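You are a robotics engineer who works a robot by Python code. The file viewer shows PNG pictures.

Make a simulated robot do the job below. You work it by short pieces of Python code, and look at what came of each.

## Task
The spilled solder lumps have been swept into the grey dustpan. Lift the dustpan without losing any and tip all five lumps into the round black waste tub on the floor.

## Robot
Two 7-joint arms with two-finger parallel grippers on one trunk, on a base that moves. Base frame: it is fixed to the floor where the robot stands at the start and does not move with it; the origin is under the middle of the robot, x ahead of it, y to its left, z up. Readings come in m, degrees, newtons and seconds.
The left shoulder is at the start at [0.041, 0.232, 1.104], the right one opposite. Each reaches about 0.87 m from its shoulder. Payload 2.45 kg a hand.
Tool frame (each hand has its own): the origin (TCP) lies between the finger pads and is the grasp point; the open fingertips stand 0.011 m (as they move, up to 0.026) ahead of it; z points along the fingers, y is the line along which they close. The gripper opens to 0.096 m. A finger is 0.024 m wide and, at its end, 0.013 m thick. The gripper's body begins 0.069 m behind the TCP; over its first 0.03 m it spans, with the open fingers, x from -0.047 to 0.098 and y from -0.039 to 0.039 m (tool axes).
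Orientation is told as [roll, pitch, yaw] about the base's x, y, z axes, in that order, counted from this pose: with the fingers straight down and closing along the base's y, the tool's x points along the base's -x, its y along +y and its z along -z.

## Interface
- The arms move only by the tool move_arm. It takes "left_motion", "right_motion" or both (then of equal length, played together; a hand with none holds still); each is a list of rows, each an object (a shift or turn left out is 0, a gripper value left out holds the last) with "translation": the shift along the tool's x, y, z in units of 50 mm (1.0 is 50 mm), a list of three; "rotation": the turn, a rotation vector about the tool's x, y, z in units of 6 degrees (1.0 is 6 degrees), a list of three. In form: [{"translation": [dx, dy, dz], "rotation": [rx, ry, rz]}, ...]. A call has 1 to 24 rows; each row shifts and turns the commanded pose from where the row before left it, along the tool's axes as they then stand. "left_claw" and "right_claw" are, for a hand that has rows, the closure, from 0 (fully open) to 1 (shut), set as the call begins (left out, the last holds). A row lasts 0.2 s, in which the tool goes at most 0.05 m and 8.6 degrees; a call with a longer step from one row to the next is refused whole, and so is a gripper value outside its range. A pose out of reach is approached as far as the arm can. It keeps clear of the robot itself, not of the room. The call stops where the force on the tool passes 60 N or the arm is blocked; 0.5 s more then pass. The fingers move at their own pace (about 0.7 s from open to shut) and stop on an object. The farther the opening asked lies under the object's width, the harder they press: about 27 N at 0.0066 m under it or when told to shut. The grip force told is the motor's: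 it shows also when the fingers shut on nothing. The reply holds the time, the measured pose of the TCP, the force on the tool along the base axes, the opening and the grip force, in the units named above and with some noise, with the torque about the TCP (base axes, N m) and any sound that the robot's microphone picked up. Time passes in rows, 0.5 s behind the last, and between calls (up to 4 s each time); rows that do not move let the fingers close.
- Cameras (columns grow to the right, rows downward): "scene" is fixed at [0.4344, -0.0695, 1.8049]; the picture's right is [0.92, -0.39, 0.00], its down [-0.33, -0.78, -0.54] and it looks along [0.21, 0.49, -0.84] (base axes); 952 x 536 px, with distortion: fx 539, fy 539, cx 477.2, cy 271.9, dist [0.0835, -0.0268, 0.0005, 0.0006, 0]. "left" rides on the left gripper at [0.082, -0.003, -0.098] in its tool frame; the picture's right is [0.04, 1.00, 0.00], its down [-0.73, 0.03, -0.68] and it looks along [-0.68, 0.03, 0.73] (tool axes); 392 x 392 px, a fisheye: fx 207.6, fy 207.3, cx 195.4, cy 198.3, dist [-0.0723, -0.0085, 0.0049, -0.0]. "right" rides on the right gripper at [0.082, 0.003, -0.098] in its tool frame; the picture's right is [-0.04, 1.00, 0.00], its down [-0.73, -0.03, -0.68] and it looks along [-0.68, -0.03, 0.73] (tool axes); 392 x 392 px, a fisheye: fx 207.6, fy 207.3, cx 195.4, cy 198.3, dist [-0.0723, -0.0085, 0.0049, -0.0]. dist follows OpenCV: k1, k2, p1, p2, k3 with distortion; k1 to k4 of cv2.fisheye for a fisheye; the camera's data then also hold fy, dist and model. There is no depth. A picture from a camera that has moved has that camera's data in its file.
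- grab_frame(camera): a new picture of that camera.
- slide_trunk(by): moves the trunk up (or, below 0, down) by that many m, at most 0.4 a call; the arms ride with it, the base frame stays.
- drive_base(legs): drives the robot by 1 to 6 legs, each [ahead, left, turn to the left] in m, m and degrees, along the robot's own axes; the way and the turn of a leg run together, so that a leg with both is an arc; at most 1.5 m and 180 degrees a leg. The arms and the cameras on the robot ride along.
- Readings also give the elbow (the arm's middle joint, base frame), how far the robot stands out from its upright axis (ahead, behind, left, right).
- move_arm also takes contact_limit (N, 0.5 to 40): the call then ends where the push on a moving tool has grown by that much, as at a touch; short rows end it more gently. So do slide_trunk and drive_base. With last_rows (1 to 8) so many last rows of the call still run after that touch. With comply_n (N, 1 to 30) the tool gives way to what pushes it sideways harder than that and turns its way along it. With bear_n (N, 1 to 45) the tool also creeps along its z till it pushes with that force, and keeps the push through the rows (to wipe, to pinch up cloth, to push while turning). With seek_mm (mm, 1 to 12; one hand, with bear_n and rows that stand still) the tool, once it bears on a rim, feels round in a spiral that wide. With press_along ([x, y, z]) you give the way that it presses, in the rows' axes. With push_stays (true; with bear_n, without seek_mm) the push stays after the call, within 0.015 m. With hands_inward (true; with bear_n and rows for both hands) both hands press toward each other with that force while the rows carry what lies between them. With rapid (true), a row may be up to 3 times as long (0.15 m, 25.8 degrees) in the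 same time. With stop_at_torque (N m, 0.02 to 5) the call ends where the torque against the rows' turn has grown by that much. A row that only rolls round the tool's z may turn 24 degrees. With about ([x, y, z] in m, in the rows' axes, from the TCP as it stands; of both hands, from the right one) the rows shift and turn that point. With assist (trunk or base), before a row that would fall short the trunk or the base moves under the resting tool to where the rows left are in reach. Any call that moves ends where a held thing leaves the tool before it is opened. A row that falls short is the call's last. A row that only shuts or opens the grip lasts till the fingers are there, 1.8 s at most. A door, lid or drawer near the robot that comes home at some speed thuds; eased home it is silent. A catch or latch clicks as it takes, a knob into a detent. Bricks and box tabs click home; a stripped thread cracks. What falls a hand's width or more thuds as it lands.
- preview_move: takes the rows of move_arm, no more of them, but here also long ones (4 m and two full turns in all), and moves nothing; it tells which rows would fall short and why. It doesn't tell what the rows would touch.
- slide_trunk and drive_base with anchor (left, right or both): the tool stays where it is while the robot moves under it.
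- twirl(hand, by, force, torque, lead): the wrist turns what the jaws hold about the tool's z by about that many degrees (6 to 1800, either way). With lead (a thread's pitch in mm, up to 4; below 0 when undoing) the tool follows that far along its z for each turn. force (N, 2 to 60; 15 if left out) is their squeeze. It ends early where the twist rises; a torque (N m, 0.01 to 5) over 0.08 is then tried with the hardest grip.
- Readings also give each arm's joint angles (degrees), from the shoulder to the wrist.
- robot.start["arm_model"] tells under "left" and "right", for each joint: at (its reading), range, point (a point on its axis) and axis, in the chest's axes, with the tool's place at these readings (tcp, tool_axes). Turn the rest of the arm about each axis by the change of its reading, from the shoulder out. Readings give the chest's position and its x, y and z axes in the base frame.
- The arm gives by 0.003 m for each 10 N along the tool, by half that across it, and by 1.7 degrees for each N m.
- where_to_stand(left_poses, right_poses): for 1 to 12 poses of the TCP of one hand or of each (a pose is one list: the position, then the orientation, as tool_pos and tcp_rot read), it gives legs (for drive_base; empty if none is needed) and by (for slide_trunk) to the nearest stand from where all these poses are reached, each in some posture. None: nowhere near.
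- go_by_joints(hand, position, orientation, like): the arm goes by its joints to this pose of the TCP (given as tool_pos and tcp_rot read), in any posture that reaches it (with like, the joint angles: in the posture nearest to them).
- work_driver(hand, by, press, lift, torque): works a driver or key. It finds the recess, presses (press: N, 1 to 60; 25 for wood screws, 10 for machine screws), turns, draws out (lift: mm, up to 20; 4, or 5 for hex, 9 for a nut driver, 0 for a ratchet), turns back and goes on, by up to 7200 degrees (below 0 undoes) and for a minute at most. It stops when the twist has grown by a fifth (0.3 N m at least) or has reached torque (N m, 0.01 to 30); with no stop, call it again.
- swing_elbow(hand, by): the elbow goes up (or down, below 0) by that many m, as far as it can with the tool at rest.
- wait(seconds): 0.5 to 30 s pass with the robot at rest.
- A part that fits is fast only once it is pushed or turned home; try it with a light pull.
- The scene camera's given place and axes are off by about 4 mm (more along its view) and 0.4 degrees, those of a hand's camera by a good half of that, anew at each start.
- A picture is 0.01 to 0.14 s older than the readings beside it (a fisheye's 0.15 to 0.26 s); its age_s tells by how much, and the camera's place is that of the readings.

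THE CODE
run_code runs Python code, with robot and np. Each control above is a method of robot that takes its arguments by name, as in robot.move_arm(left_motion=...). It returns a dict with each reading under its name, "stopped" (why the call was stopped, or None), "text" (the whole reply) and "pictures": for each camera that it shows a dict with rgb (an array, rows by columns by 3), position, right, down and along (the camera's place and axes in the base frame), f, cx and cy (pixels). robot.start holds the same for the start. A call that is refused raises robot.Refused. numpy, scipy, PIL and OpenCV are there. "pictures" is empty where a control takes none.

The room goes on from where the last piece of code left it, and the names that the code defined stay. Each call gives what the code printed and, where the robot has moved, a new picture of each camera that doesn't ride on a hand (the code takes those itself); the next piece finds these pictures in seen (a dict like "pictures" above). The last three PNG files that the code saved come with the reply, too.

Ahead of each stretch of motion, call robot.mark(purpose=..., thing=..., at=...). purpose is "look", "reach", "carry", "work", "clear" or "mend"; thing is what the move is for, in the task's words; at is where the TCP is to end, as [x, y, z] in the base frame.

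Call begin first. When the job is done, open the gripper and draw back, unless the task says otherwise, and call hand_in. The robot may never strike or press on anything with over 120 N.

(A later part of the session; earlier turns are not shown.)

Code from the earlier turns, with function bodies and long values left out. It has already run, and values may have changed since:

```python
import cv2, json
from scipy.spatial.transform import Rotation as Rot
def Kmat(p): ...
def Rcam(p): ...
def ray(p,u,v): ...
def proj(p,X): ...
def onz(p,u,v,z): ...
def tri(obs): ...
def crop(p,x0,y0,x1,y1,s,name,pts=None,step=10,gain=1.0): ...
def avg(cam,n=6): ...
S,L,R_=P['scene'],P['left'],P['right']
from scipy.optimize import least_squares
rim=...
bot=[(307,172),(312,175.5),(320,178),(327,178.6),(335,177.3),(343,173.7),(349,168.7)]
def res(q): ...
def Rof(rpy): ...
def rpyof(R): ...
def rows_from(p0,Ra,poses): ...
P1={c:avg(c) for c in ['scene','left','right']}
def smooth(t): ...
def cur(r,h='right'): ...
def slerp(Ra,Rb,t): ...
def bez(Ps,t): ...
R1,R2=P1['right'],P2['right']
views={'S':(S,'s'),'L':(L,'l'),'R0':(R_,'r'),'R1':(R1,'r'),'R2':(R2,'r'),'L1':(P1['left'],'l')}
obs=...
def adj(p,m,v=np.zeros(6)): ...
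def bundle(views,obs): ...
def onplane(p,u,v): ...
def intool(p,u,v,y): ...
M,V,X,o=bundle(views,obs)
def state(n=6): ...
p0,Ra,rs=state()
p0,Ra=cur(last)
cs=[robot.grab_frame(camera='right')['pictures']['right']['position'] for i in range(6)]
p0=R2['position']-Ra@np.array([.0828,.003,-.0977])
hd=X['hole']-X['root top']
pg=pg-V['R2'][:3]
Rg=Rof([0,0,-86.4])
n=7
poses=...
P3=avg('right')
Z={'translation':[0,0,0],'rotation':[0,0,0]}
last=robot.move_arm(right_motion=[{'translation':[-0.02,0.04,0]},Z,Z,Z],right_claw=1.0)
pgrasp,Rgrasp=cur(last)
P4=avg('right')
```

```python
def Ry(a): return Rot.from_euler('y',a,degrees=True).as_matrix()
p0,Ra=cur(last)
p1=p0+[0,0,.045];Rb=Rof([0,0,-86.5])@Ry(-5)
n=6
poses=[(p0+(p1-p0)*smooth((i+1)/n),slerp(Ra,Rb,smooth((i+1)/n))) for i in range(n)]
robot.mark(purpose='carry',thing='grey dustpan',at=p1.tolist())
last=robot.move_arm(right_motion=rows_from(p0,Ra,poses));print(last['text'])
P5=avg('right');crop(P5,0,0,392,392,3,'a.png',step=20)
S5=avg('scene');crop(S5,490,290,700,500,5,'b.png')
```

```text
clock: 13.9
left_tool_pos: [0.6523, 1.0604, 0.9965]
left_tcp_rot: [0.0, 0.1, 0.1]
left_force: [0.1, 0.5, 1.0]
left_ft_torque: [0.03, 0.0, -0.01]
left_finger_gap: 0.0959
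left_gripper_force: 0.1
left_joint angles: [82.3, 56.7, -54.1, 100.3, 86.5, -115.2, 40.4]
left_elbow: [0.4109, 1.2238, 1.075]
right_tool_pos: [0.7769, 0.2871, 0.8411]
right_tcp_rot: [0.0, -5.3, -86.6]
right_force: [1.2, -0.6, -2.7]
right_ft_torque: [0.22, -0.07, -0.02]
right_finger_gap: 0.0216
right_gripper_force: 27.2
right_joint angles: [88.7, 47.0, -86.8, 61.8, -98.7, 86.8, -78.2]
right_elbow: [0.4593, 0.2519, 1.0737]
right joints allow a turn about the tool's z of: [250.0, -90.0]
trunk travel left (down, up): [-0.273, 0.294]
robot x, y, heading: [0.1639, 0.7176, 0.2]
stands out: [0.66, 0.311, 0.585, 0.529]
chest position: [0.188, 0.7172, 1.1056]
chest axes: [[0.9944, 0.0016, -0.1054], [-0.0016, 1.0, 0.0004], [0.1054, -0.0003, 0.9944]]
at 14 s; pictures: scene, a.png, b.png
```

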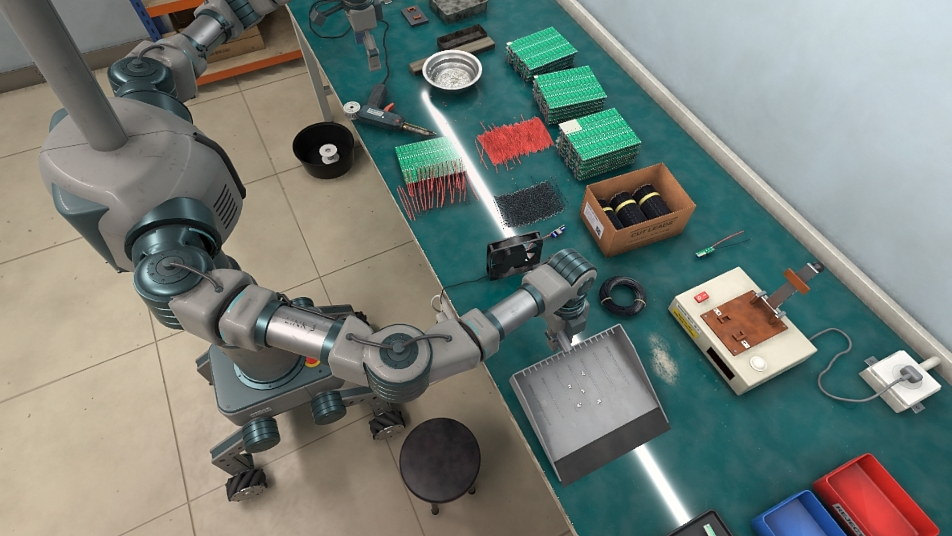

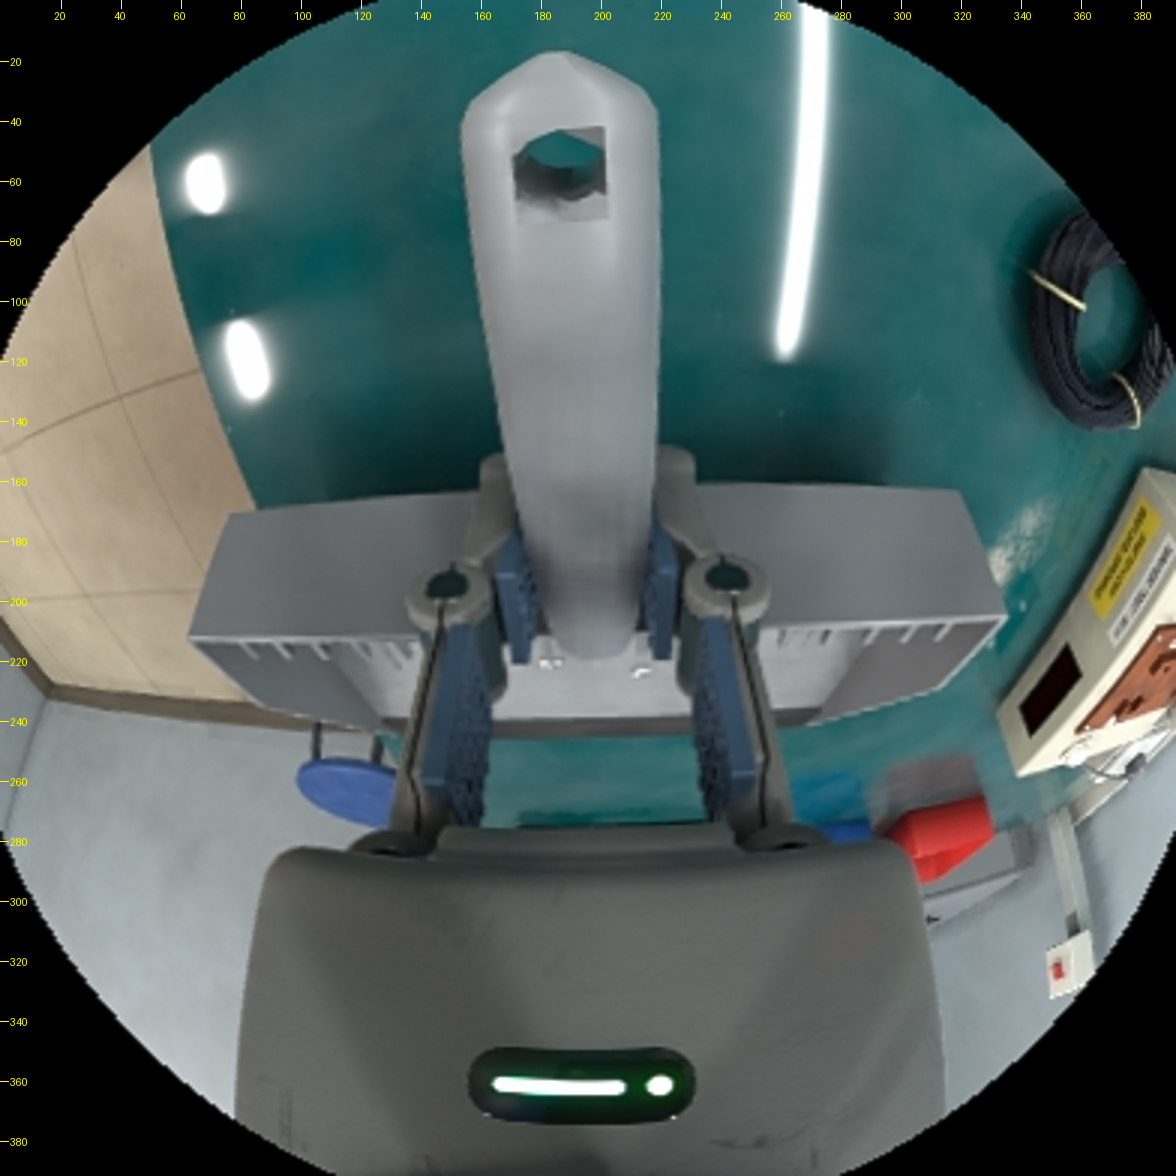

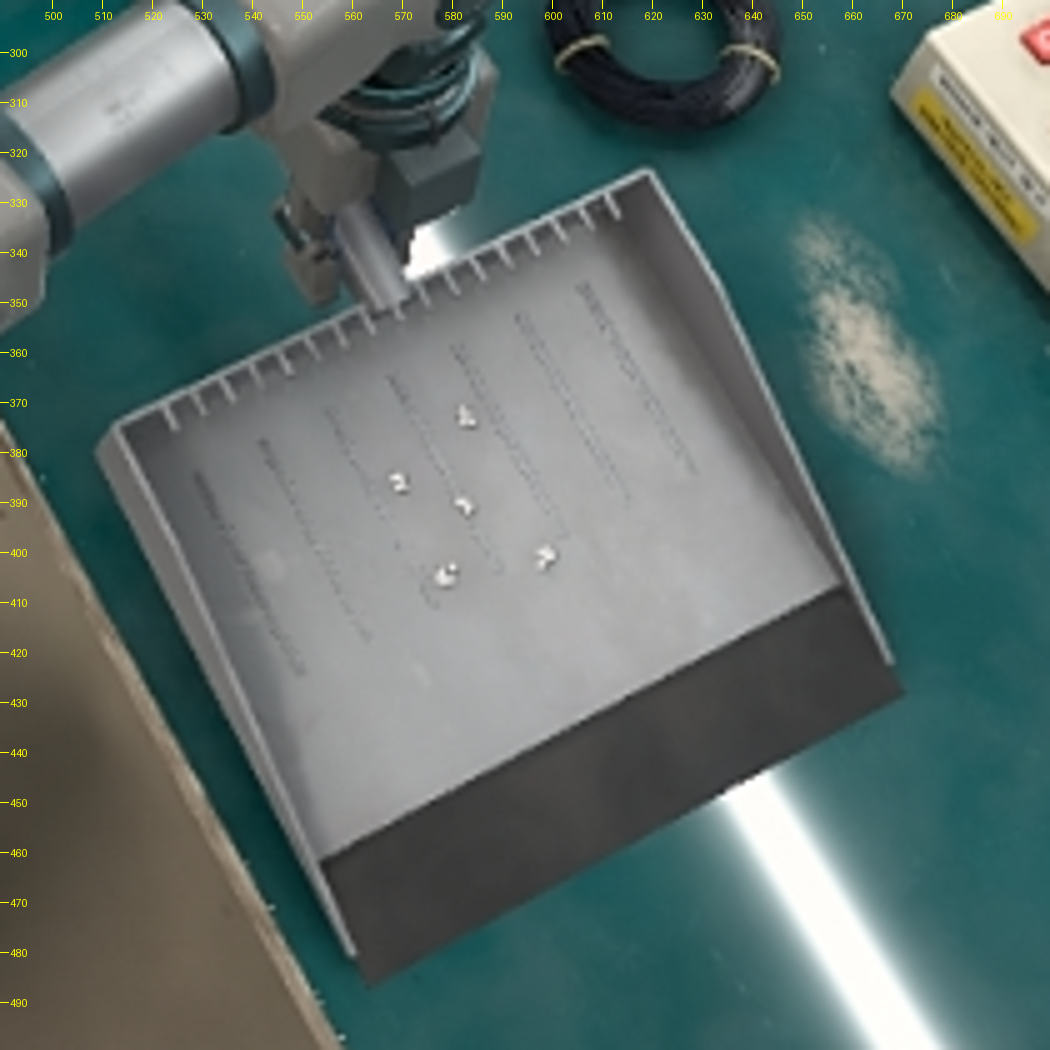

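```python
# pan model in the tool frame as first gripped
views['R3']=(P3,'r')
obs['hole']['R3']=(194.7,35.7);obs['bnt']['R3']=(62.2,214.3);obs['bft']['R3']=(340.3,206.3);obs['bnb']['R3']=(81,179.8)
obs['bfb']={'R2':(296,139.3),'R3':(319.7,173),'L':(163.5,241)}
for k,uv in dict(l1=(221.3,216.3),l2=(183.7,224.7),l3=(201.7,235.3),l4=(184.5,245.7),l5=(216.5,249.3)).items(): obs[k]['R3']=uv
M,V,X,o=bundle(views,obs);print(np.sqrt(np.mean(o.fun**2)),np.abs(o.fun).max())
Rpan0=Rof([0,0,-86.3]);ppan0=pgrasp.copy()
PM={k:Rpan0.T@(X[k]-ppan0) for k in X if k!='spool'}
for k in PM: print(k,X[k],PM[k])
Sa=adj(S,M['s'],V['S'])
def fitpan(ob,p0,Ra):
    def f(x):
        Rp=Ra@Rot.from_rotvec(x[3:]).as_matrix();pp=p0+Ra@x[:3]
        return np.concatenate([proj(c,pp+Rp@PM[k])[0]-uv for c,k,uv in ob]+[x[:3]/.005])
    o=least_squares(f,np.zeros(6),x_scale=.01)
    Rp=Ra@Rot.from_rotvec(o.x[3:]).as_matrix();pp=p0+Ra@o.x[:3]
    print('in tool',o.x[:3],np.degrees(o.x[3:]),'rms',np.sqrt(np.mean(o.fun**2)),'pan rpy',rpyof(Rp),'lip',pp+Rp@PM['lipn'],pp+Rp@PM['lipf'])
    return pp,Rp,o.x
c=adj(P5,M['r']);p0,Ra=cur(last)
pp,Rp,x=fitpan([(c,'bnt',(62,211.5)),(c,'bft',(335,204.7)),(c,'bnb',(76,170.7)),(c,'bfb',(319,163)),(c,'hole',(186,57)),(Sa,'lipn',(563.5,487.3)),(Sa,'lipf',(670.5,427.7)),(Sa,'bnt',(512.3,374.7)),(Sa,'bft',(619.5,323.7))],p0,Ra)
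print('tip corner in pan frame',Rp.T@(p0+Ra@np.array([-.0115,0,.025])-pp))
```

```text
0.6241683611539539 2.780991705276847
hole [0.7695 0.3736 0.807 ] [ 0.0891 -0.0002 -0.0109]
root top [0.7745 0.2558 0.8006] [-0.0288 -0.0028 -0.0045]
bnt [0.6553 0.253  0.7956] [-0.0238 -0.122   0.0005]
bft [0.8974 0.2686 0.7964] [-0.0239  0.1206 -0.0003]
bnb [0.6553 0.2533 0.7474] [-0.0236 -0.122   0.0487]
lipn [0.6688 0.0388 0.7496] [-0.2385 -0.1224  0.0465]
lipf [0.9095 0.0538 0.7496] [-0.2391  0.1188  0.0465]
rampn [0.67   0.0846 0.7554] [-0.1929 -0.1182  0.0407]
rampf [0.9058 0.0987 0.7534] [-0.194   0.1181  0.0427]
l1 [0.7988 0.2101 0.753 ] [-0.0759  0.0184  0.0431]
l2 [0.7609 0.1969 0.7536] [-0.0866 -0.0202  0.0425]
l3 [0.7806 0.1798 0.7546] [-0.105  -0.0017  0.0415]
l4 [0.761  0.1578 0.7543] [-0.1257 -0.0227  0.0418]
l5 [0.8008 0.1505 0.7548] [-0.1356  0.0166  0.0413]
bfb [0.8963 0.2691 0.7497] [-0.0233  0.1196  0.0464]
in tool [-0.0056 -0.0005  0.0007] [ 0.0991 15.6579 -0.017 ] rms 0.4895795006648534 pan rpy [ -0.0996  10.3579 -86.5967] lip [0.668  0.0483 0.7525] [0.9088 0.0621 0.752 ]
tip corner in pan frame [-0.0122  0.0005  0.0218]
at 14 s; pictures: none, as the robot has not moved
```

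```python
c=adj(P4,M['r'])
fitpan([(c,'bnt',(59,215)),(c,'bft',(339.3,206.7)),(c,'bnb',(77.7,180)),(c,'bfb',(318.7,173.3)),(c,'hole',(187,33.7)),(c,'l3',(198.3,235.7)),(c,'l5',(214.7,250))],pgrasp,Rgrasp)
for nm,pic,(p_,Rr) in [('P4',P4,(pgrasp,Rgrasp)),('P5',P5,cur(last))]:
    print(nm,Rr.T@(pic['position']-p_),Rr.T@pic['along'])
crop(P4,140,130,260,280,7,'a.png');crop(P5,140,130,260,280,7,'b.png')
```

```text
in tool [-0.0004  0.0005 -0.0002] [-0.1646 -0.0366 -0.3681] rms 0.2408833916094365 pan rpy [ -0.1336   0.2648 -86.2317] lip [0.6694 0.0385 0.749 ] [0.9102 0.0538 0.7485]
P4 [ 0.0816  0.0027 -0.0967] [-0.6809 -0.0256  0.732 ]
P5 [ 0.0801  0.0025 -0.0958] [-0.6787 -0.0293  0.7338]
at 14 s; pictures: a.png, b.png
```

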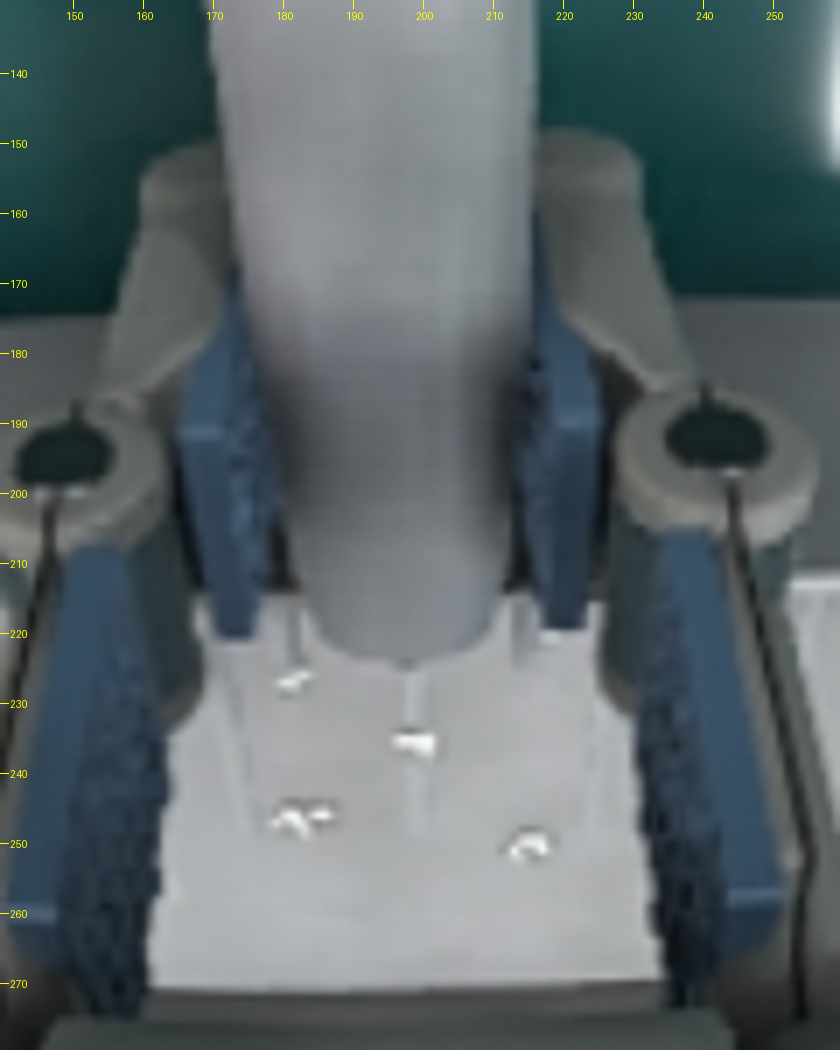

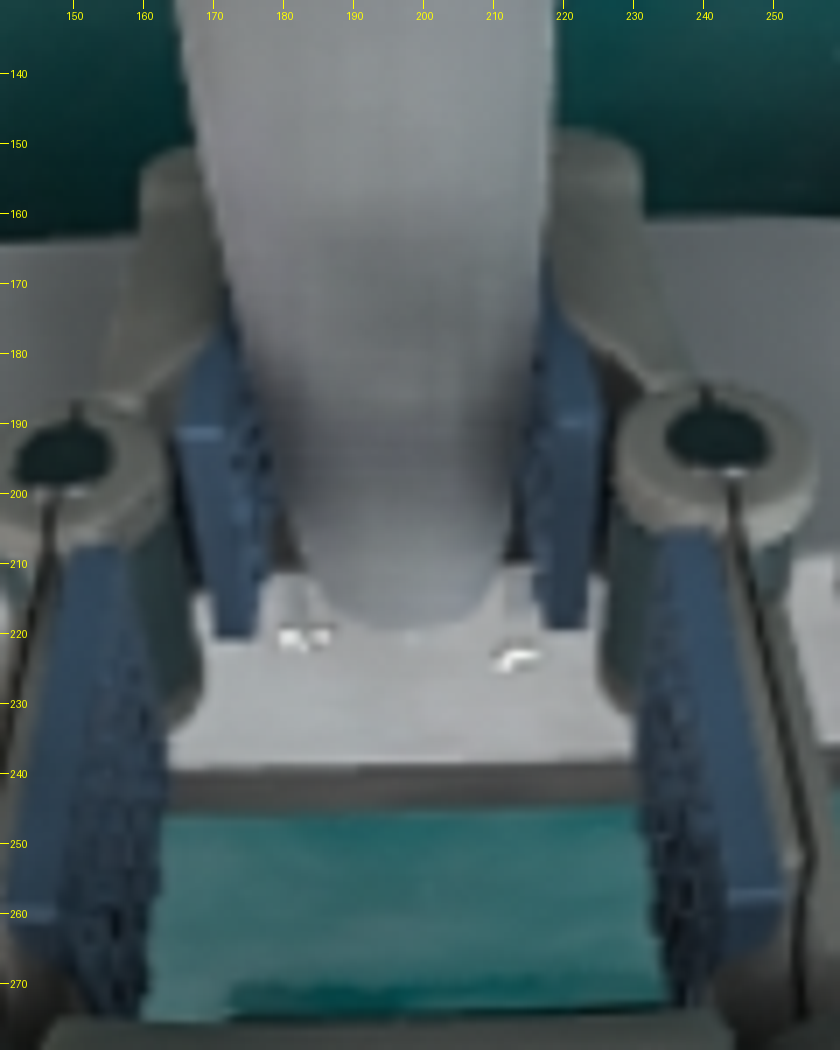

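```python
CAM=np.array([.082,.003,-.0975])
def cur2(r,pic):
    p,R=cur(r);return pic['position']-R@CAM,R
p0,Ra=cur2(last,P5)
# rigid move that lays the pan flat about its lip
lipm=(PM['lipn']+PM['lipf'])/2
Rflat=Rof([0,0,rpyof(Rp)[2]]);lipw=pp+Rp@lipm
pflat=lipw-Rflat@lipm;pflat[2]=0.7965
Rb=Rflat@Rp.T@Ra;p1=pflat+Rflat@Rp.T@(p0-pp);print(p0,p1,rpyof(Rb))
n=6
poses=[(p0+(p1-p0)*smooth((i+1)/n),slerp(Ra,Rb,smooth((i+1)/n))) for i in range(n)]
robot.mark(purpose='mend',thing='grey dustpan',at=p1.tolist())
last=robot.move_arm(right_motion=rows_from(p0,Ra,poses))
def brief(r):
    print('\n'.join(l for l in r['text'].split('\n') if not l.startswith('left') and not l.startswith('chest axes')))
brief(last)
P6=avg('right');crop(P6,0,0,392,392,3,'a.png',step=20)
```

```text
[0.7765 0.285  0.8396] [0.7757 0.297  0.7945] [  0.1041 -15.6579 -86.628 ]
clock: 15.7
right_tool_pos: [0.7749, 0.2988, 0.7962]
right_tcp_rot: [0.4, -15.7, -86.6]
right_force: [0.6, 0.2, -1.8]
right_ft_torque: [0.05, 0.09, -0.03]
right_finger_gap: 0.0216
right_gripper_force: 26.7
right_joint angles: [86.1, 44.3, -91.6, 65.5, -107.9, 84.2, -69.6]
right_elbow: [0.4658, 0.2651, 1.0589]
right joints allow a turn about the tool's z of: [250.0, -100.0]
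trunk travel left (down, up): [-0.273, 0.294]
robot x, y, heading: [0.1639, 0.7176, 0.2]
stands out: [0.66, 0.311, 0.585, 0.515]
chest position: [0.1879, 0.7175, 1.1056]
at 16 s; pictures: scene, a.png
```

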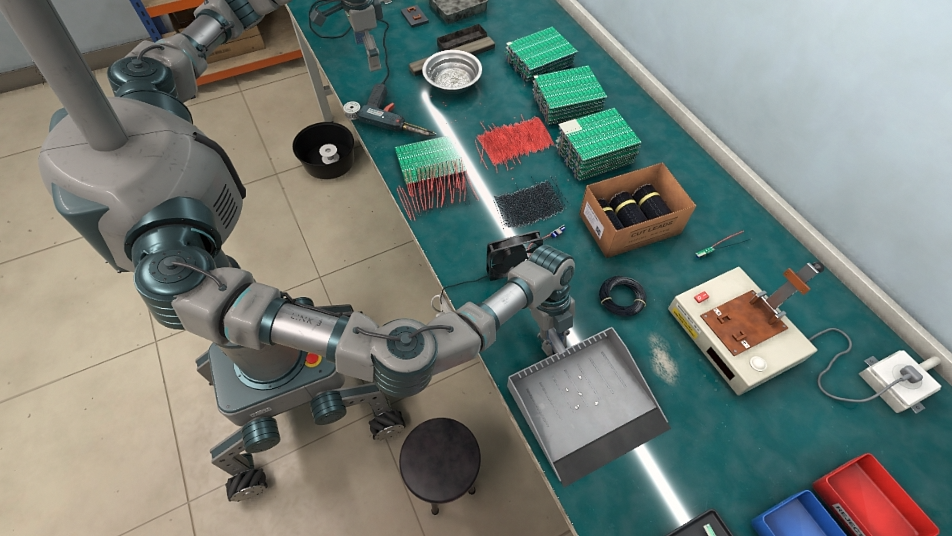

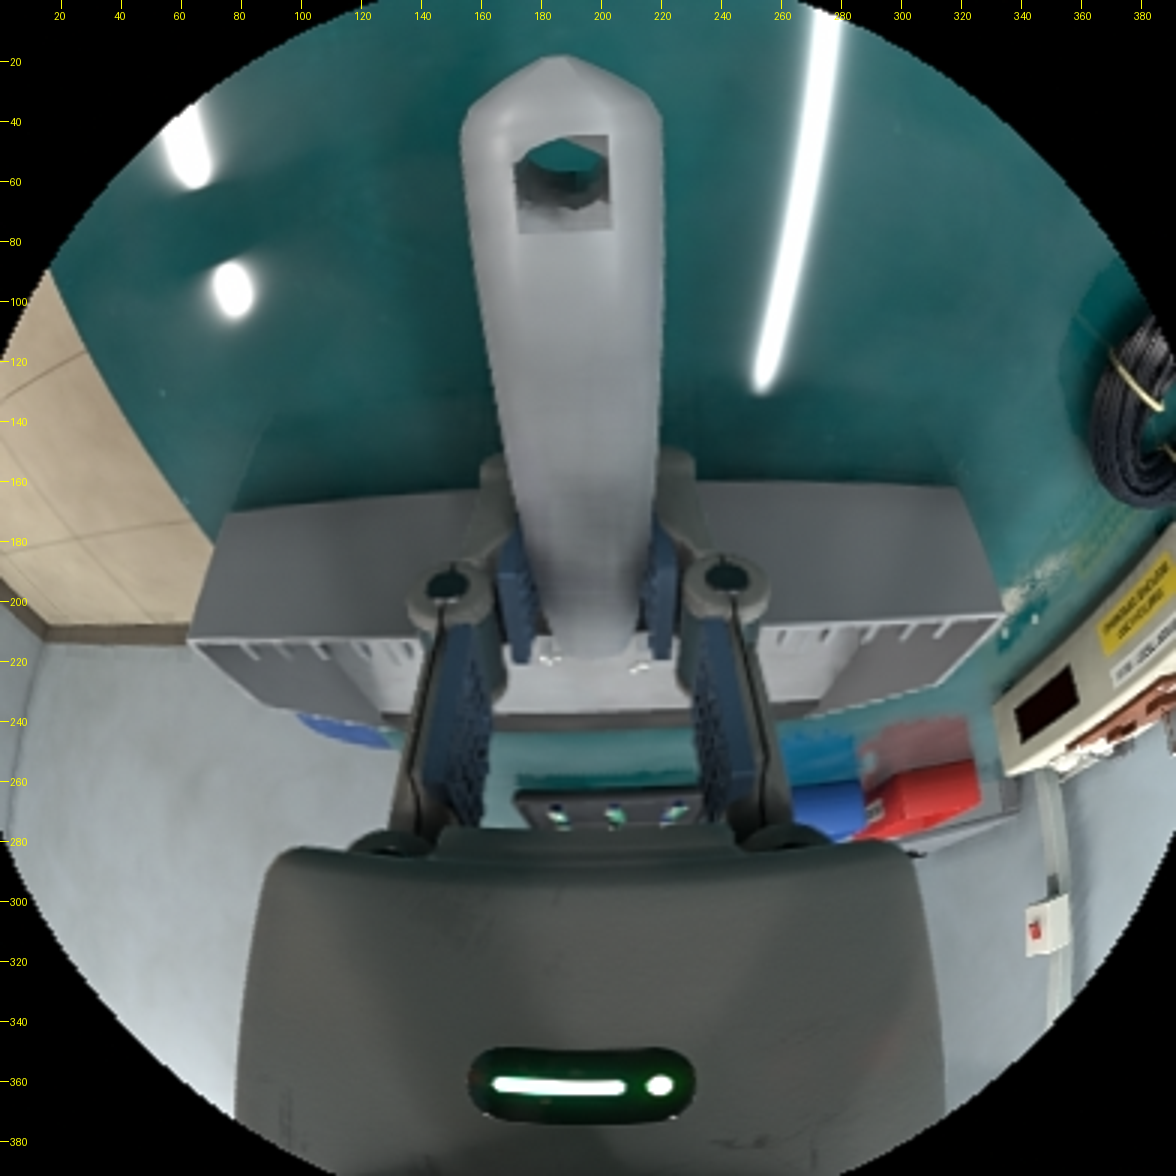

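```python
p0,Ra=cur2(last,P6);c=adj(P6,M['r'])
pp,Rp,x=fitpan([(c,'bnt',(62,213)),(c,'bft',(334.5,203.7)),(c,'bnb',(75.3,170.7)),(c,'bfb',(318.7,161.7)),(c,'hole',(186.7,60))],p0,Ra)
print('tcp in pan',Rp.T@(p0-pp),'tip',Rp.T@(p0+Ra@np.array([-.0115,0,.025])-pp))
Rflat=Rof([0,0,rpyof(Rp)[2]])
p1=pp+Rflat@np.array([-.0075,0,0]);p1[2]=.7865
p1=p0+Rflat@((Rflat.T@(p1-p0))*[1,0,1]);print(p0,p1)
S6=avg('scene')
poses=[(p0,Ra)]+[(p0+(p1-p0)*smooth((i+1)/4),Ra) for i in range(4)]
robot.mark(purpose='mend',thing='grey dustpan',at=p1.tolist())
last=robot.move_arm(right_motion=rows_from(p0,Ra,poses),right_claw=0.66);brief(last)
P7=avg('right');crop(P7,0,0,392,392,3,'a.png',step=20)
S7=avg('scene')
a,b=[cv2.cvtColor(s['rgb'][400:495,540:680],cv2.COLOR_RGB2GRAY).astype(np.float32) for s in (S6,S7)]
print(cv2.phaseCorrelate(a,b))
```

```text
in tool [-0.0039  0.0002 -0.0013] [ 0.6715 16.6425 -0.1786] rms 0.28539420659562864 pan rpy [ -0.3014   0.9423 -86.4061] lip [0.6685 0.0495 0.7493] [0.9092 0.064  0.7481]
tcp in pan [ 0.0034 -0.0002  0.0023] tip [-0.0148  0.      0.023 ]
[0.7755 0.2978 0.7968] [0.7762 0.2869 0.7865]
clock: 17.4
right_tool_pos: [0.7752, 0.2884, 0.7861]
right_tcp_rot: [0.3, -15.6, -86.6]
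right_force: [-0.7, 2.5, 1.5]
right_ft_torque: [0.01, 0.03, -0.05]
right_finger_gap: 0.0327
right_gripper_force: 0.1
right_joint angles: [85.1, 44.2, -91.7, 63.2, -107.9, 82.6, -71.4]
right_elbow: [0.4641, 0.2678, 1.0557]
right joints allow a turn about the tool's z of: [250.0, -100.0]
trunk travel left (down, up): [-0.273, 0.294]
robot x, y, heading: [0.1639, 0.7176, 0.2]
stands out: [0.661, 0.311, 0.586, 0.514]
chest position: [0.1866, 0.7165, 1.104]
((0.7185162844306348, 0.7564183115366134), 0.8518085821911141)
at 17 s; pictures: scene, a.png
```

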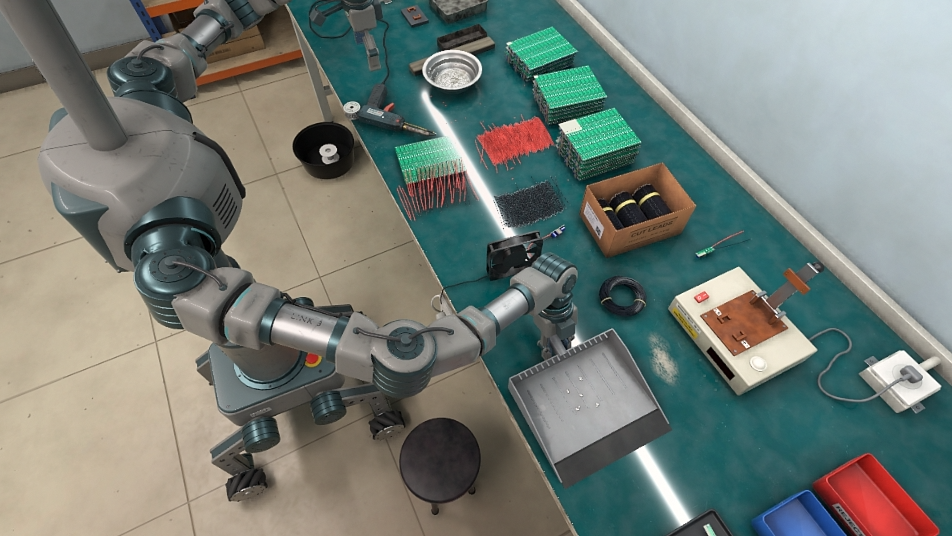

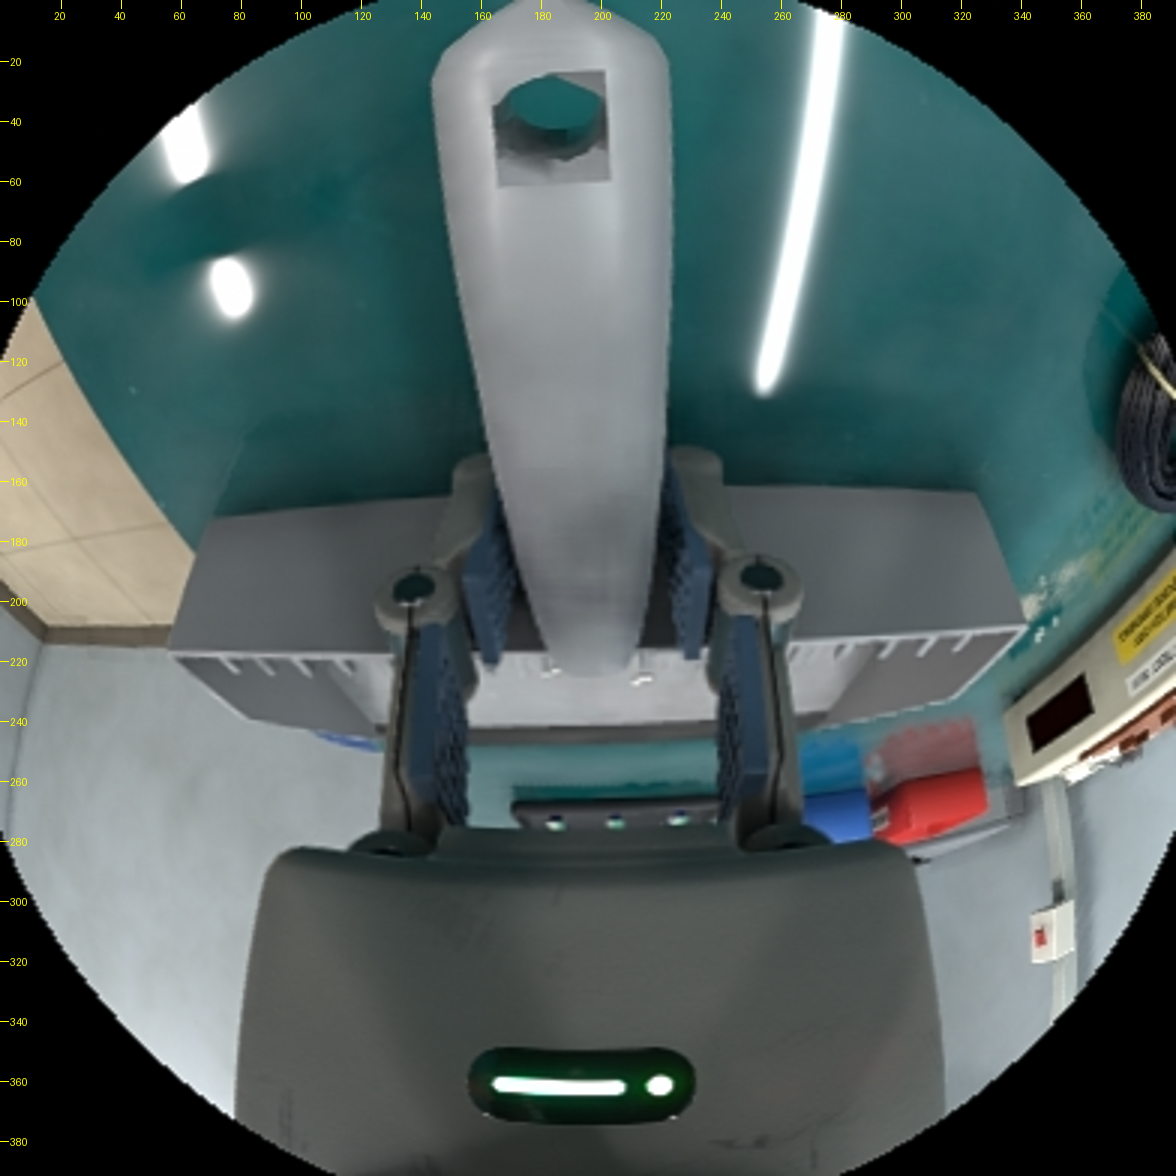

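```python
robot.mark(purpose='mend',thing='grey dustpan',at=p1.tolist())
last=robot.move_arm(right_motion=[Z],right_claw=1.0);print(last['right_finger_gap'],last['right_gripper_force'])
P8=avg('right');p0,Ra=cur2(last,P8);pg2,Rg2=p0.copy(),Ra.copy()
p1=p0+[0,0,.045];Rb=Rof([0,0,-86.5])@Ry(-22)
n=6
poses=[(p0+(p1-p0)*smooth((i+1)/n),slerp(Ra,Rb,smooth((i+1)/n))) for i in range(n)]
robot.mark(purpose='carry',thing='grey dustpan',at=p1.tolist())
last=robot.move_arm(right_motion=rows_from(p0,Ra,poses));brief(last)
P9=avg('right');crop(P8,0,0,392,392,3,'a.png',step=20);crop(P9,0,0,392,392,3,'b.png',step=20)
S9=avg('scene');crop(S9,490,290,700,510,5,'c.png')
```

```text
0.0212 26.7
clock: 19.4
right_tool_pos: [0.7765, 0.2852, 0.8296]
right_tcp_rot: [-0.2, -21.9, -86.6]
right_force: [0.0, -0.4, -2.2]
right_ft_torque: [0.25, 0.03, -0.03]
right_finger_gap: 0.0212
right_gripper_force: 27.4
right_joint angles: [89.7, 44.4, -93.4, 67.5, -111.6, 89.2, -68.2]
right_elbow: [0.4683, 0.2662, 1.0742]
right joints allow a turn about the tool's z of: [250.0, -100.0]
trunk travel left (down, up): [-0.273, 0.294]
robot x, y, heading: [0.1639, 0.7176, 0.2]
stands out: [0.662, 0.311, 0.585, 0.517]
chest position: [0.1885, 0.7163, 1.1052]
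at 19 s; pictures: scene, a.png, b.png, c.png
```

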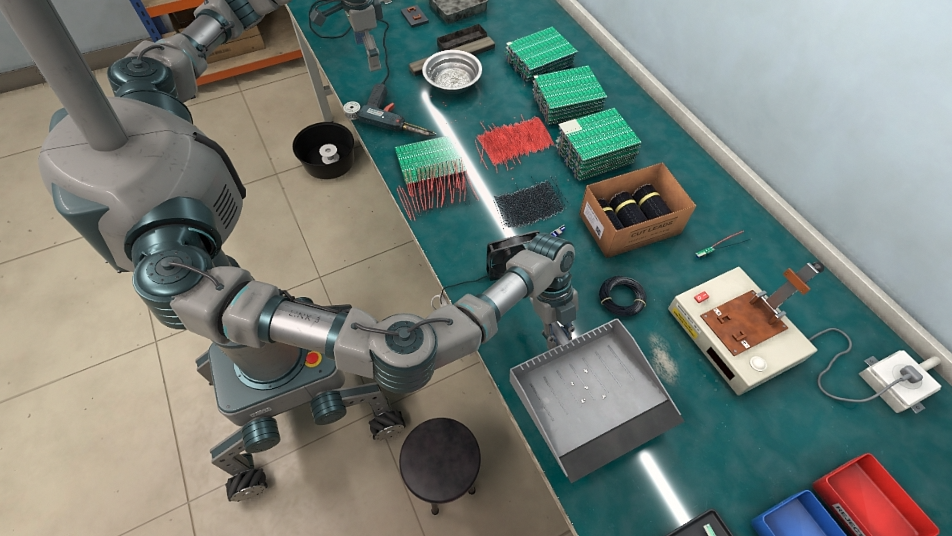

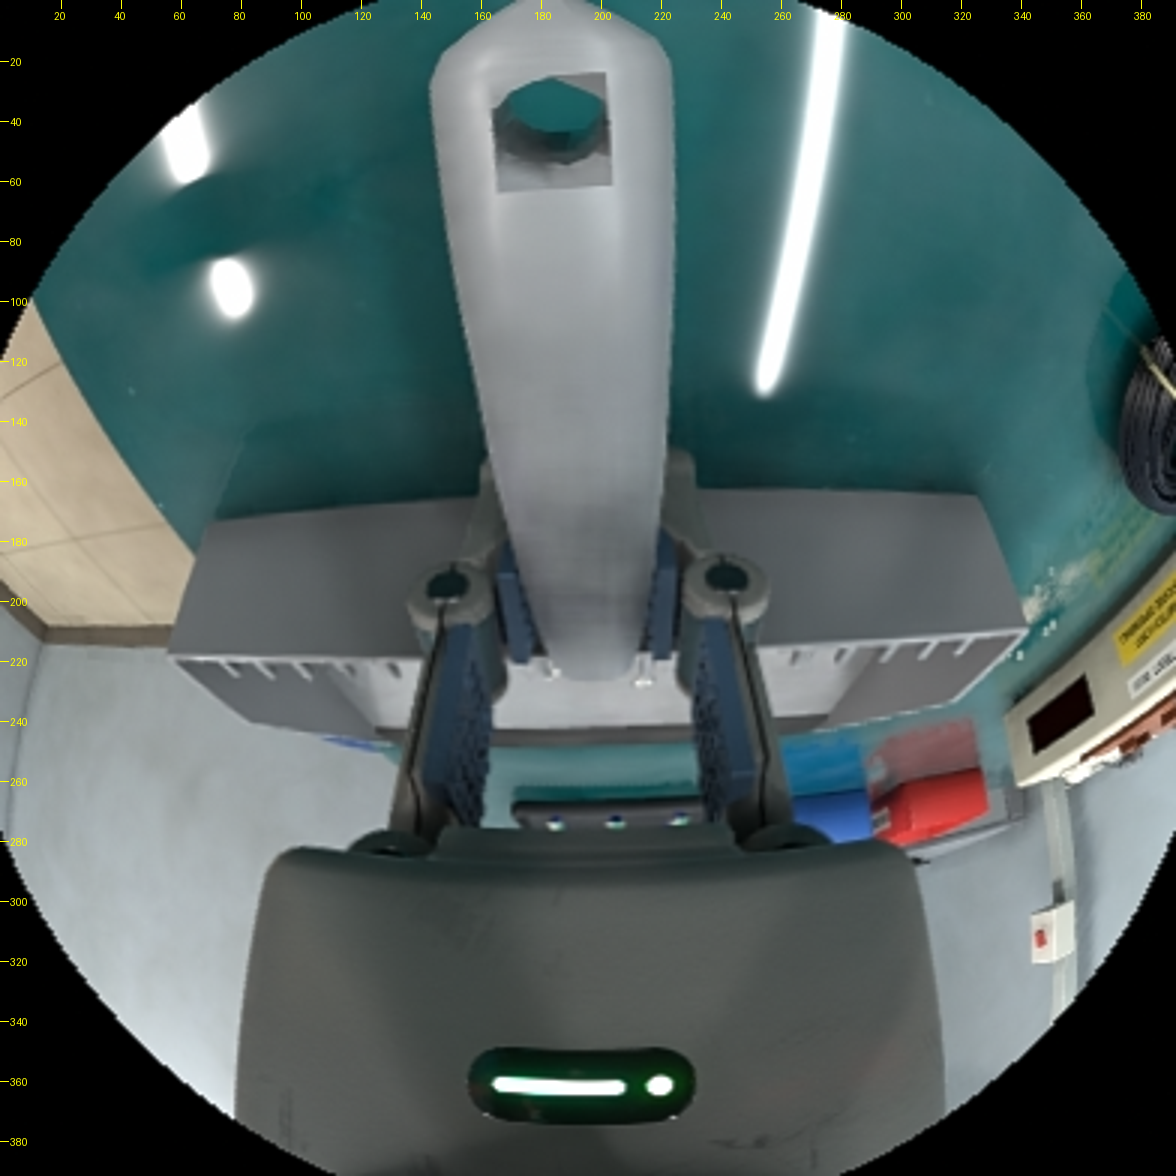

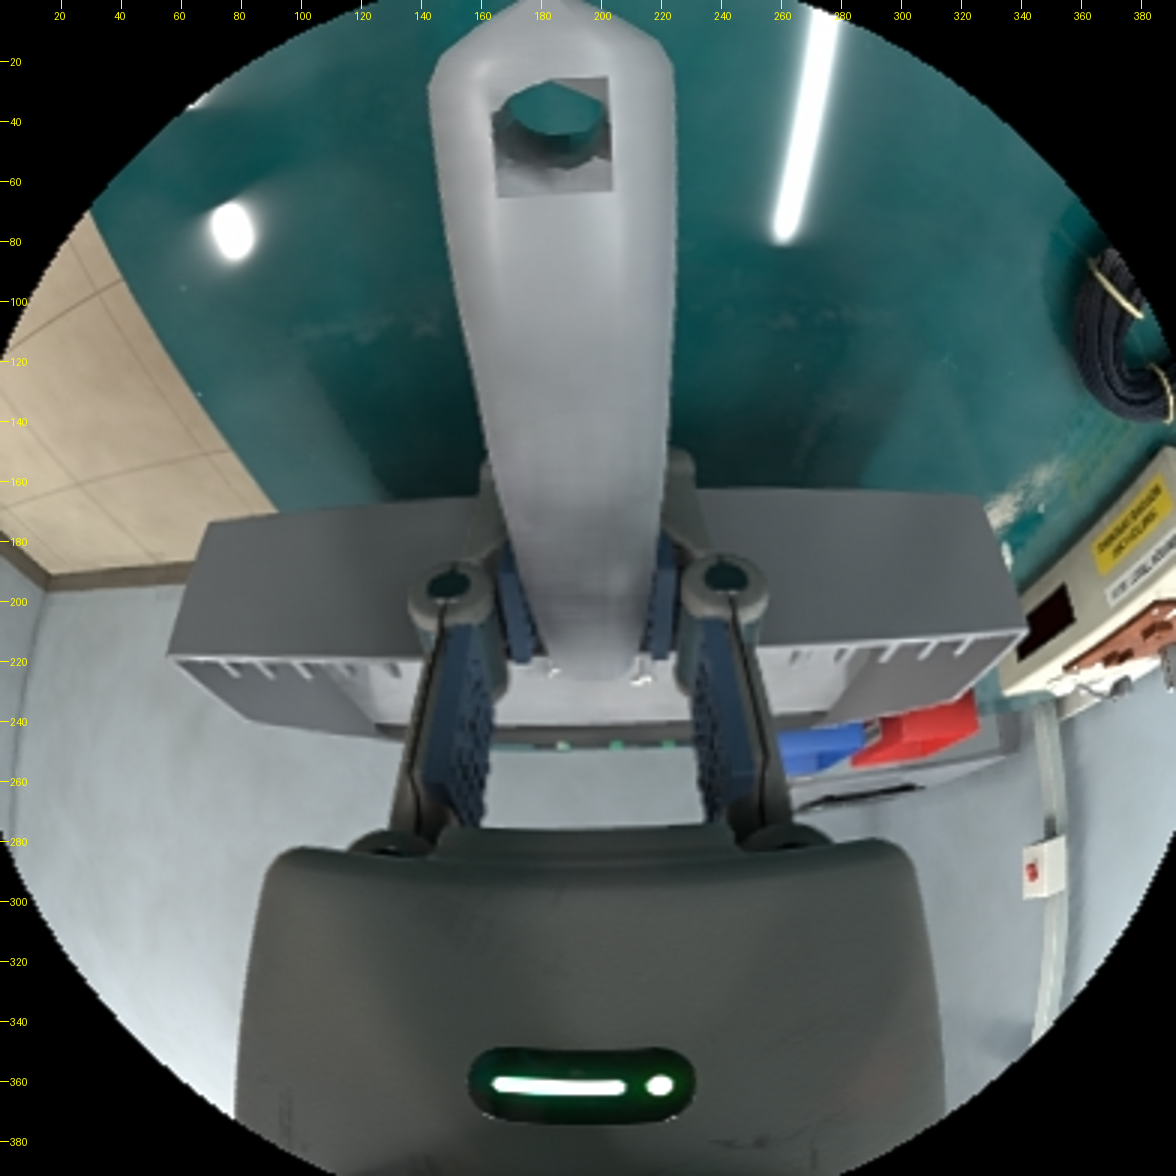

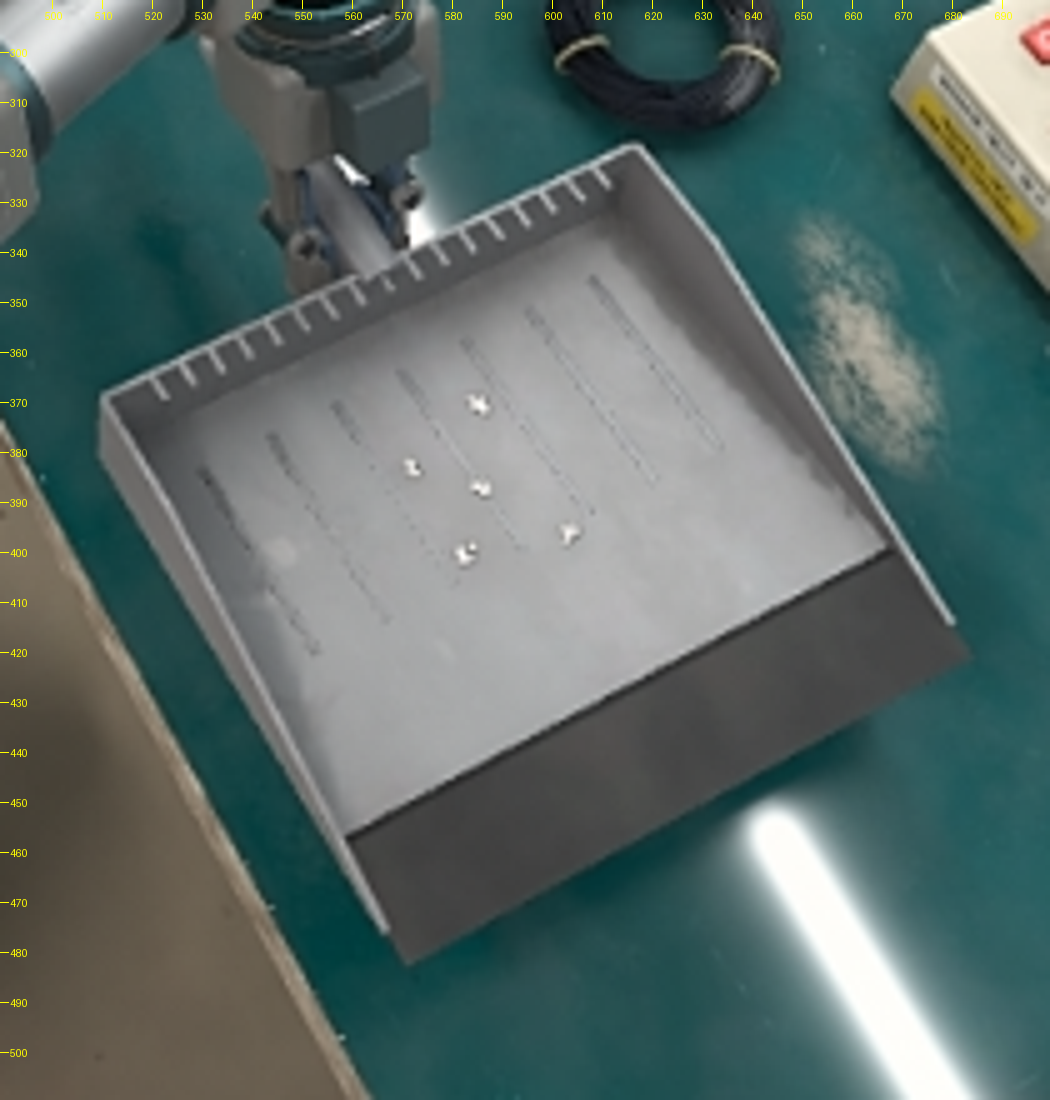

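```python
p0,Ra=cur2(last,P9);c=adj(P9,M['r'])
pp,Rp,xg=fitpan([(c,'bnt',(55,218)),(c,'bft',(342.7,210)),(c,'bnb',(69.3,173.7)),(c,'bfb',(325.3,164.5)),(c,'hole',(183.5,44)),(Sa,'lipn',(571,482.7)),(Sa,'lipf',(683.7,420.7)),(Sa,'bnt',(509.5,368.7)),(Sa,'bft',(617,318.3))],p0,Ra)
Sa=adj(S,M['s'],V['S']);L1a=adj(P1['left'],M['l'],V['L1']);R1a=adj(R1,M['r'],V['R1']);La=adj(L,M['l'],V['L'])
rimobs=[(Sa,u,v) for u,v in rim]+[(L1a,u,v) for u,v in [(324,52.2),(330,53.5),(336,58),(341,65.5),(344,76),(343,83)]]+[(R1a,u,v) for u,v in [(373,107.3),(378,104),(368,105)]]+[(La,383.5,139.5),(La,378.5,136)]
botobs=[(Sa,u,v) for u,v in bot]+[(L1a,305.5,65),(L1a,308,57.5),(R1a,354.3,84),(R1a,356,75),(La,371,121),(La,373.5,110.5)]
def res(q):
    cx,cy,h,r1,r0=q
    return [np.linalg.norm(onz(c,u,v,h)[:2]-[cx,cy])-r1 for c,u,v in rimobs]+[np.linalg.norm(onz(c,u,v,0)[:2]-[cx,cy])-r0 for c,u,v in botobs]
o=least_squares(res,[.5,1.8,.1,.13,.11]);tub=o.x;print('tub',tub,np.round(o.fun,3));print('spool',X['spool'])
print('bench edge',[onz(Sa,u,v,.75) for u,v in [(577,536),(490,374),(351,120),(284,0)]])
print('leg top/bottom',onz(Sa,328,121,0.03))
# arm model
am=robot.start['arm_model']['right']
A0=np.array(am['at']);AP=np.array(am['point']);AX=np.array(am['axis']);RG=np.array(am['range'])
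def fk(q):
    R=np.eye(3);t=np.zeros(3);pts=[]
    for i in range(7):
        pts.append(R@AP[i]+t)
        Ri=Rot.from_rotvec(AX[i]/np.linalg.norm(AX[i])*np.radians(q[i]-A0[i])).as_matrix()
        t=R@(AP[i]-Ri@AP[i])+t;R=R@Ri
    return R@np.array(am['tcp'])+t,R@np.array(am['tool_axes']).T,np.array(pts)
Cp=np.array(last['chest position']);CR=np.array(last['chest axes']).T
a,b,pts_=fk(last['right_joint angles']);print(Cp+CR@a,rpyof(CR@b),Cp+CR@pts_[3])
Rpt=Rot.from_rotvec(xg[3:]).as_matrix();LIP=xg[:3]+Rpt@lipm;print('lip in tool',LIP)
def tool_for(lip,yaw,tilt):
    Rt=Rof([0,0,yaw])@Ry(tilt)@Rpt.T
    return np.array(lip)-Rt@LIP,Rt
for yaw in [0,30,60]:
    dv=np.array([np.cos(np.radians(yaw)),np.sin(np.radians(yaw)),0])
    ps=[tool_for(np.r_[tub[:2],z]-dv*.06,yaw,t) for z,t in [(.22,-5),(.16,10),(.13,25),(.13,55)]]
    ps=[list(p)+list(rpyof(R)) for p,R in ps];print(np.array(ps))
    r=robot.where_to_stand(right_poses=[[float(v) for v in p] for p in ps]);print(yaw,r['text'] if r else r)
```

```text
in tool [ 0.001   0.0008 -0.0131] [ 0.3944 16.5726 -0.4178] rms 0.730933487390543 pan rpy [ -0.6685  -5.3247 -86.3004] lip [0.6684 0.041  0.8177] [0.9092 0.0557 0.815 ]
tub [0.5169 1.7848 0.1037 0.1286 0.1087] [ 0.001  0.001  0.001  0.004  0.006  0.005  0.002 -0.002  0.001  0.003
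  0.001  0.001  0.003  0.003 -0.002 -0.002 -0.005 -0.008 -0.004 -0.003
  0.002 -0.001 -0.001 -0.002 -0.004  0.003  0.002  0.001  0.002  0.002
  0.001  0.001 -0.001 -0.002 -0.     0.001 -0.008  0.   ]
spool [0.5256 1.7941 0.053 ]
bench edge [array([ 0.6513, -0.0301,  0.75  ]), array([0.6325, 0.2986, 0.75  ]), array([0.5816, 1.1354, 0.75  ]), array([0.5416, 1.754 , 0.75  ])]
leg top/bottom [0.5786 1.9953 0.03  ]
[0.7725 0.2843 0.8333] [ -0.028  -21.7981 -86.6597] [0.4688 0.2644 1.0737]
lip in tool [-0.2146  0.0001  0.0996]
[[  0.2208   1.7859   0.2337   0.5142 -21.5707  -0.5039]
 [  0.2324   1.7859   0.2344   0.3829  -6.5712  -0.4717]
 [  0.2593   1.7859   0.2599   0.2595   8.4283  -0.4738]
 [  0.3507   1.7859   0.3413  -0.0429  38.427   -0.5982]]
0 legs: [[-0.15, 0.9, 0.0], [0.0, 0.0, 60.0]]
by: -0.2
[[  0.2599   1.6377   0.2337   0.5142 -21.5707  29.4961]
 [  0.27     1.6435   0.2344   0.3829  -6.5712  29.5283]
 [  0.2932   1.6569   0.2599   0.2595   8.4283  29.5262]
 [  0.3724   1.7026   0.3413  -0.0429  38.427   29.4018]]
30 legs: [[-0.075, 1.2, 0.0]]
by: -0.2
[[  0.3679   1.5289   0.2337   0.5142 -21.5707  59.4961]
 [  0.3737   1.5389   0.2344   0.3829  -6.5712  59.5283]
 [  0.3872   1.5622   0.2599   0.2595   8.4283  59.5262]
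 [  0.4329   1.6414   0.3413  -0.0429  38.427   59.4018]]
60 legs: [[0.0, 1.125, 0.0]]
by: -0.2
at 19 s; pictures: scene
```

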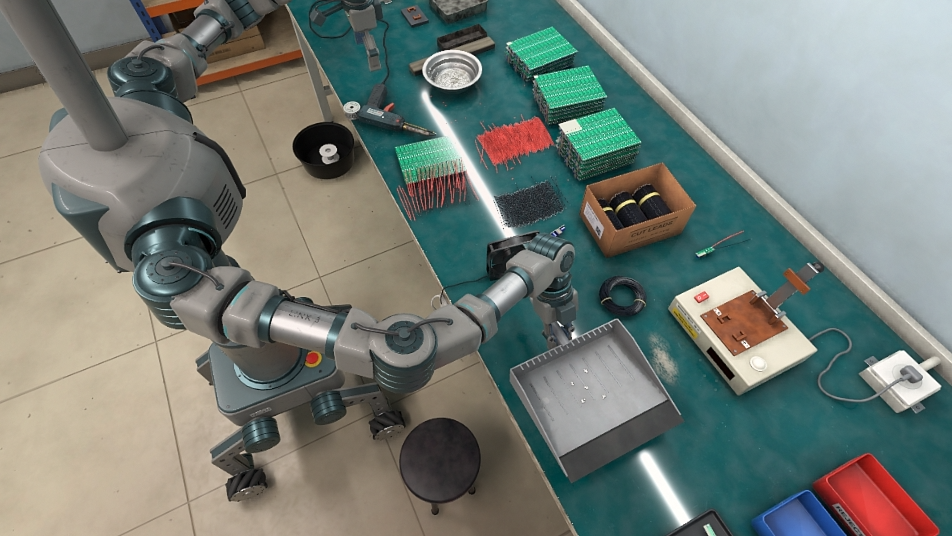

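```python
def Rz(a): return Rot.from_euler('z',a,degrees=True).as_matrix()
b0=np.array(last['robot x, y, heading']);bgrasp=b0.copy()
pc=np.array([.60,.38,.93]);Rc=Rof([0,0,-66])@Ry(-6)@Rpt.T
cor=np.array([pc+Rc@(xg[:3]+Rpt@PM[k]) for k in ['bnb','bfb','lipf','lipn']]);print(cor)
loc=(cor-[b0[0],b0[1],0])@Rz(b0[2])
edge=np.concatenate([np.linspace(loc[i],loc[(i+1)%4],10) for i in range(4)])
fan=np.linspace([.72,.51],[.835,.497],10)
v=np.array([-.26,.22,0]);th=65
pts2=[]
for mode in ['twist','line']:
    b=np.array([b0[0],b0[1],0]);dm=9;xm=0
    for i in range(50):
        h=b0[2]+th*(i+.5)/50
        b=b+(Rz(h)@v if mode=='twist' else v)/50
        w=edge@Rz(h).T+b
        dm=min(dm,np.linalg.norm(w[:,None,:2]-fan[None],axis=2).min());xm=max(xm,w[:,0].max())
        if i%5==4: pts2+=[b+Rz(h)@np.array([sx*.29,sy*.24,0]) for sx in (-1,1) for sy in (-1,1)]
    print(mode,b,'fan dist',dm,'max x',xm,'end',w[:,0].max())
pts2+=[np.array([-.15,1.44,0])+Rz(65)@np.array([sx*.29,sy*.24,0]) for sx in (-1,1) for sy in (-1,1)]
crop(S,0,0,700,536,2,'a.png',pts=proj(Sa,np.array(pts2)),step=100)
p0,Ra=cur2(last,P9);n=14
poses=[(bez([p0,p0+[-.01,0,.08],pc+[.07,-.03,0],pc],smooth((i+1)/n)),slerp(Ra,Rc,smooth((i+1)/n))) for i in range(n)]
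rows=rows_from(p0,Ra,poses);print(robot.preview_move(right_motion=rows)['text'])
```

```text
[[0.4984 0.31   0.8958]
 [0.7188 0.4087 0.8981]
 [0.8054 0.2124 0.9205]
 [0.5848 0.1149 0.9204]]
twist [-0.1559  0.7599  0.    ] fan dist 0.002091478731017141 max x 0.8464365028018604 end 0.5771450862644807
line [-0.0961  0.9376  0.    ] fan dist 0.0016724151019722965 max x 0.8573257317111513 end 0.6369803169443199
every row is in reach
at 19 s; pictures: scene, a.png
```

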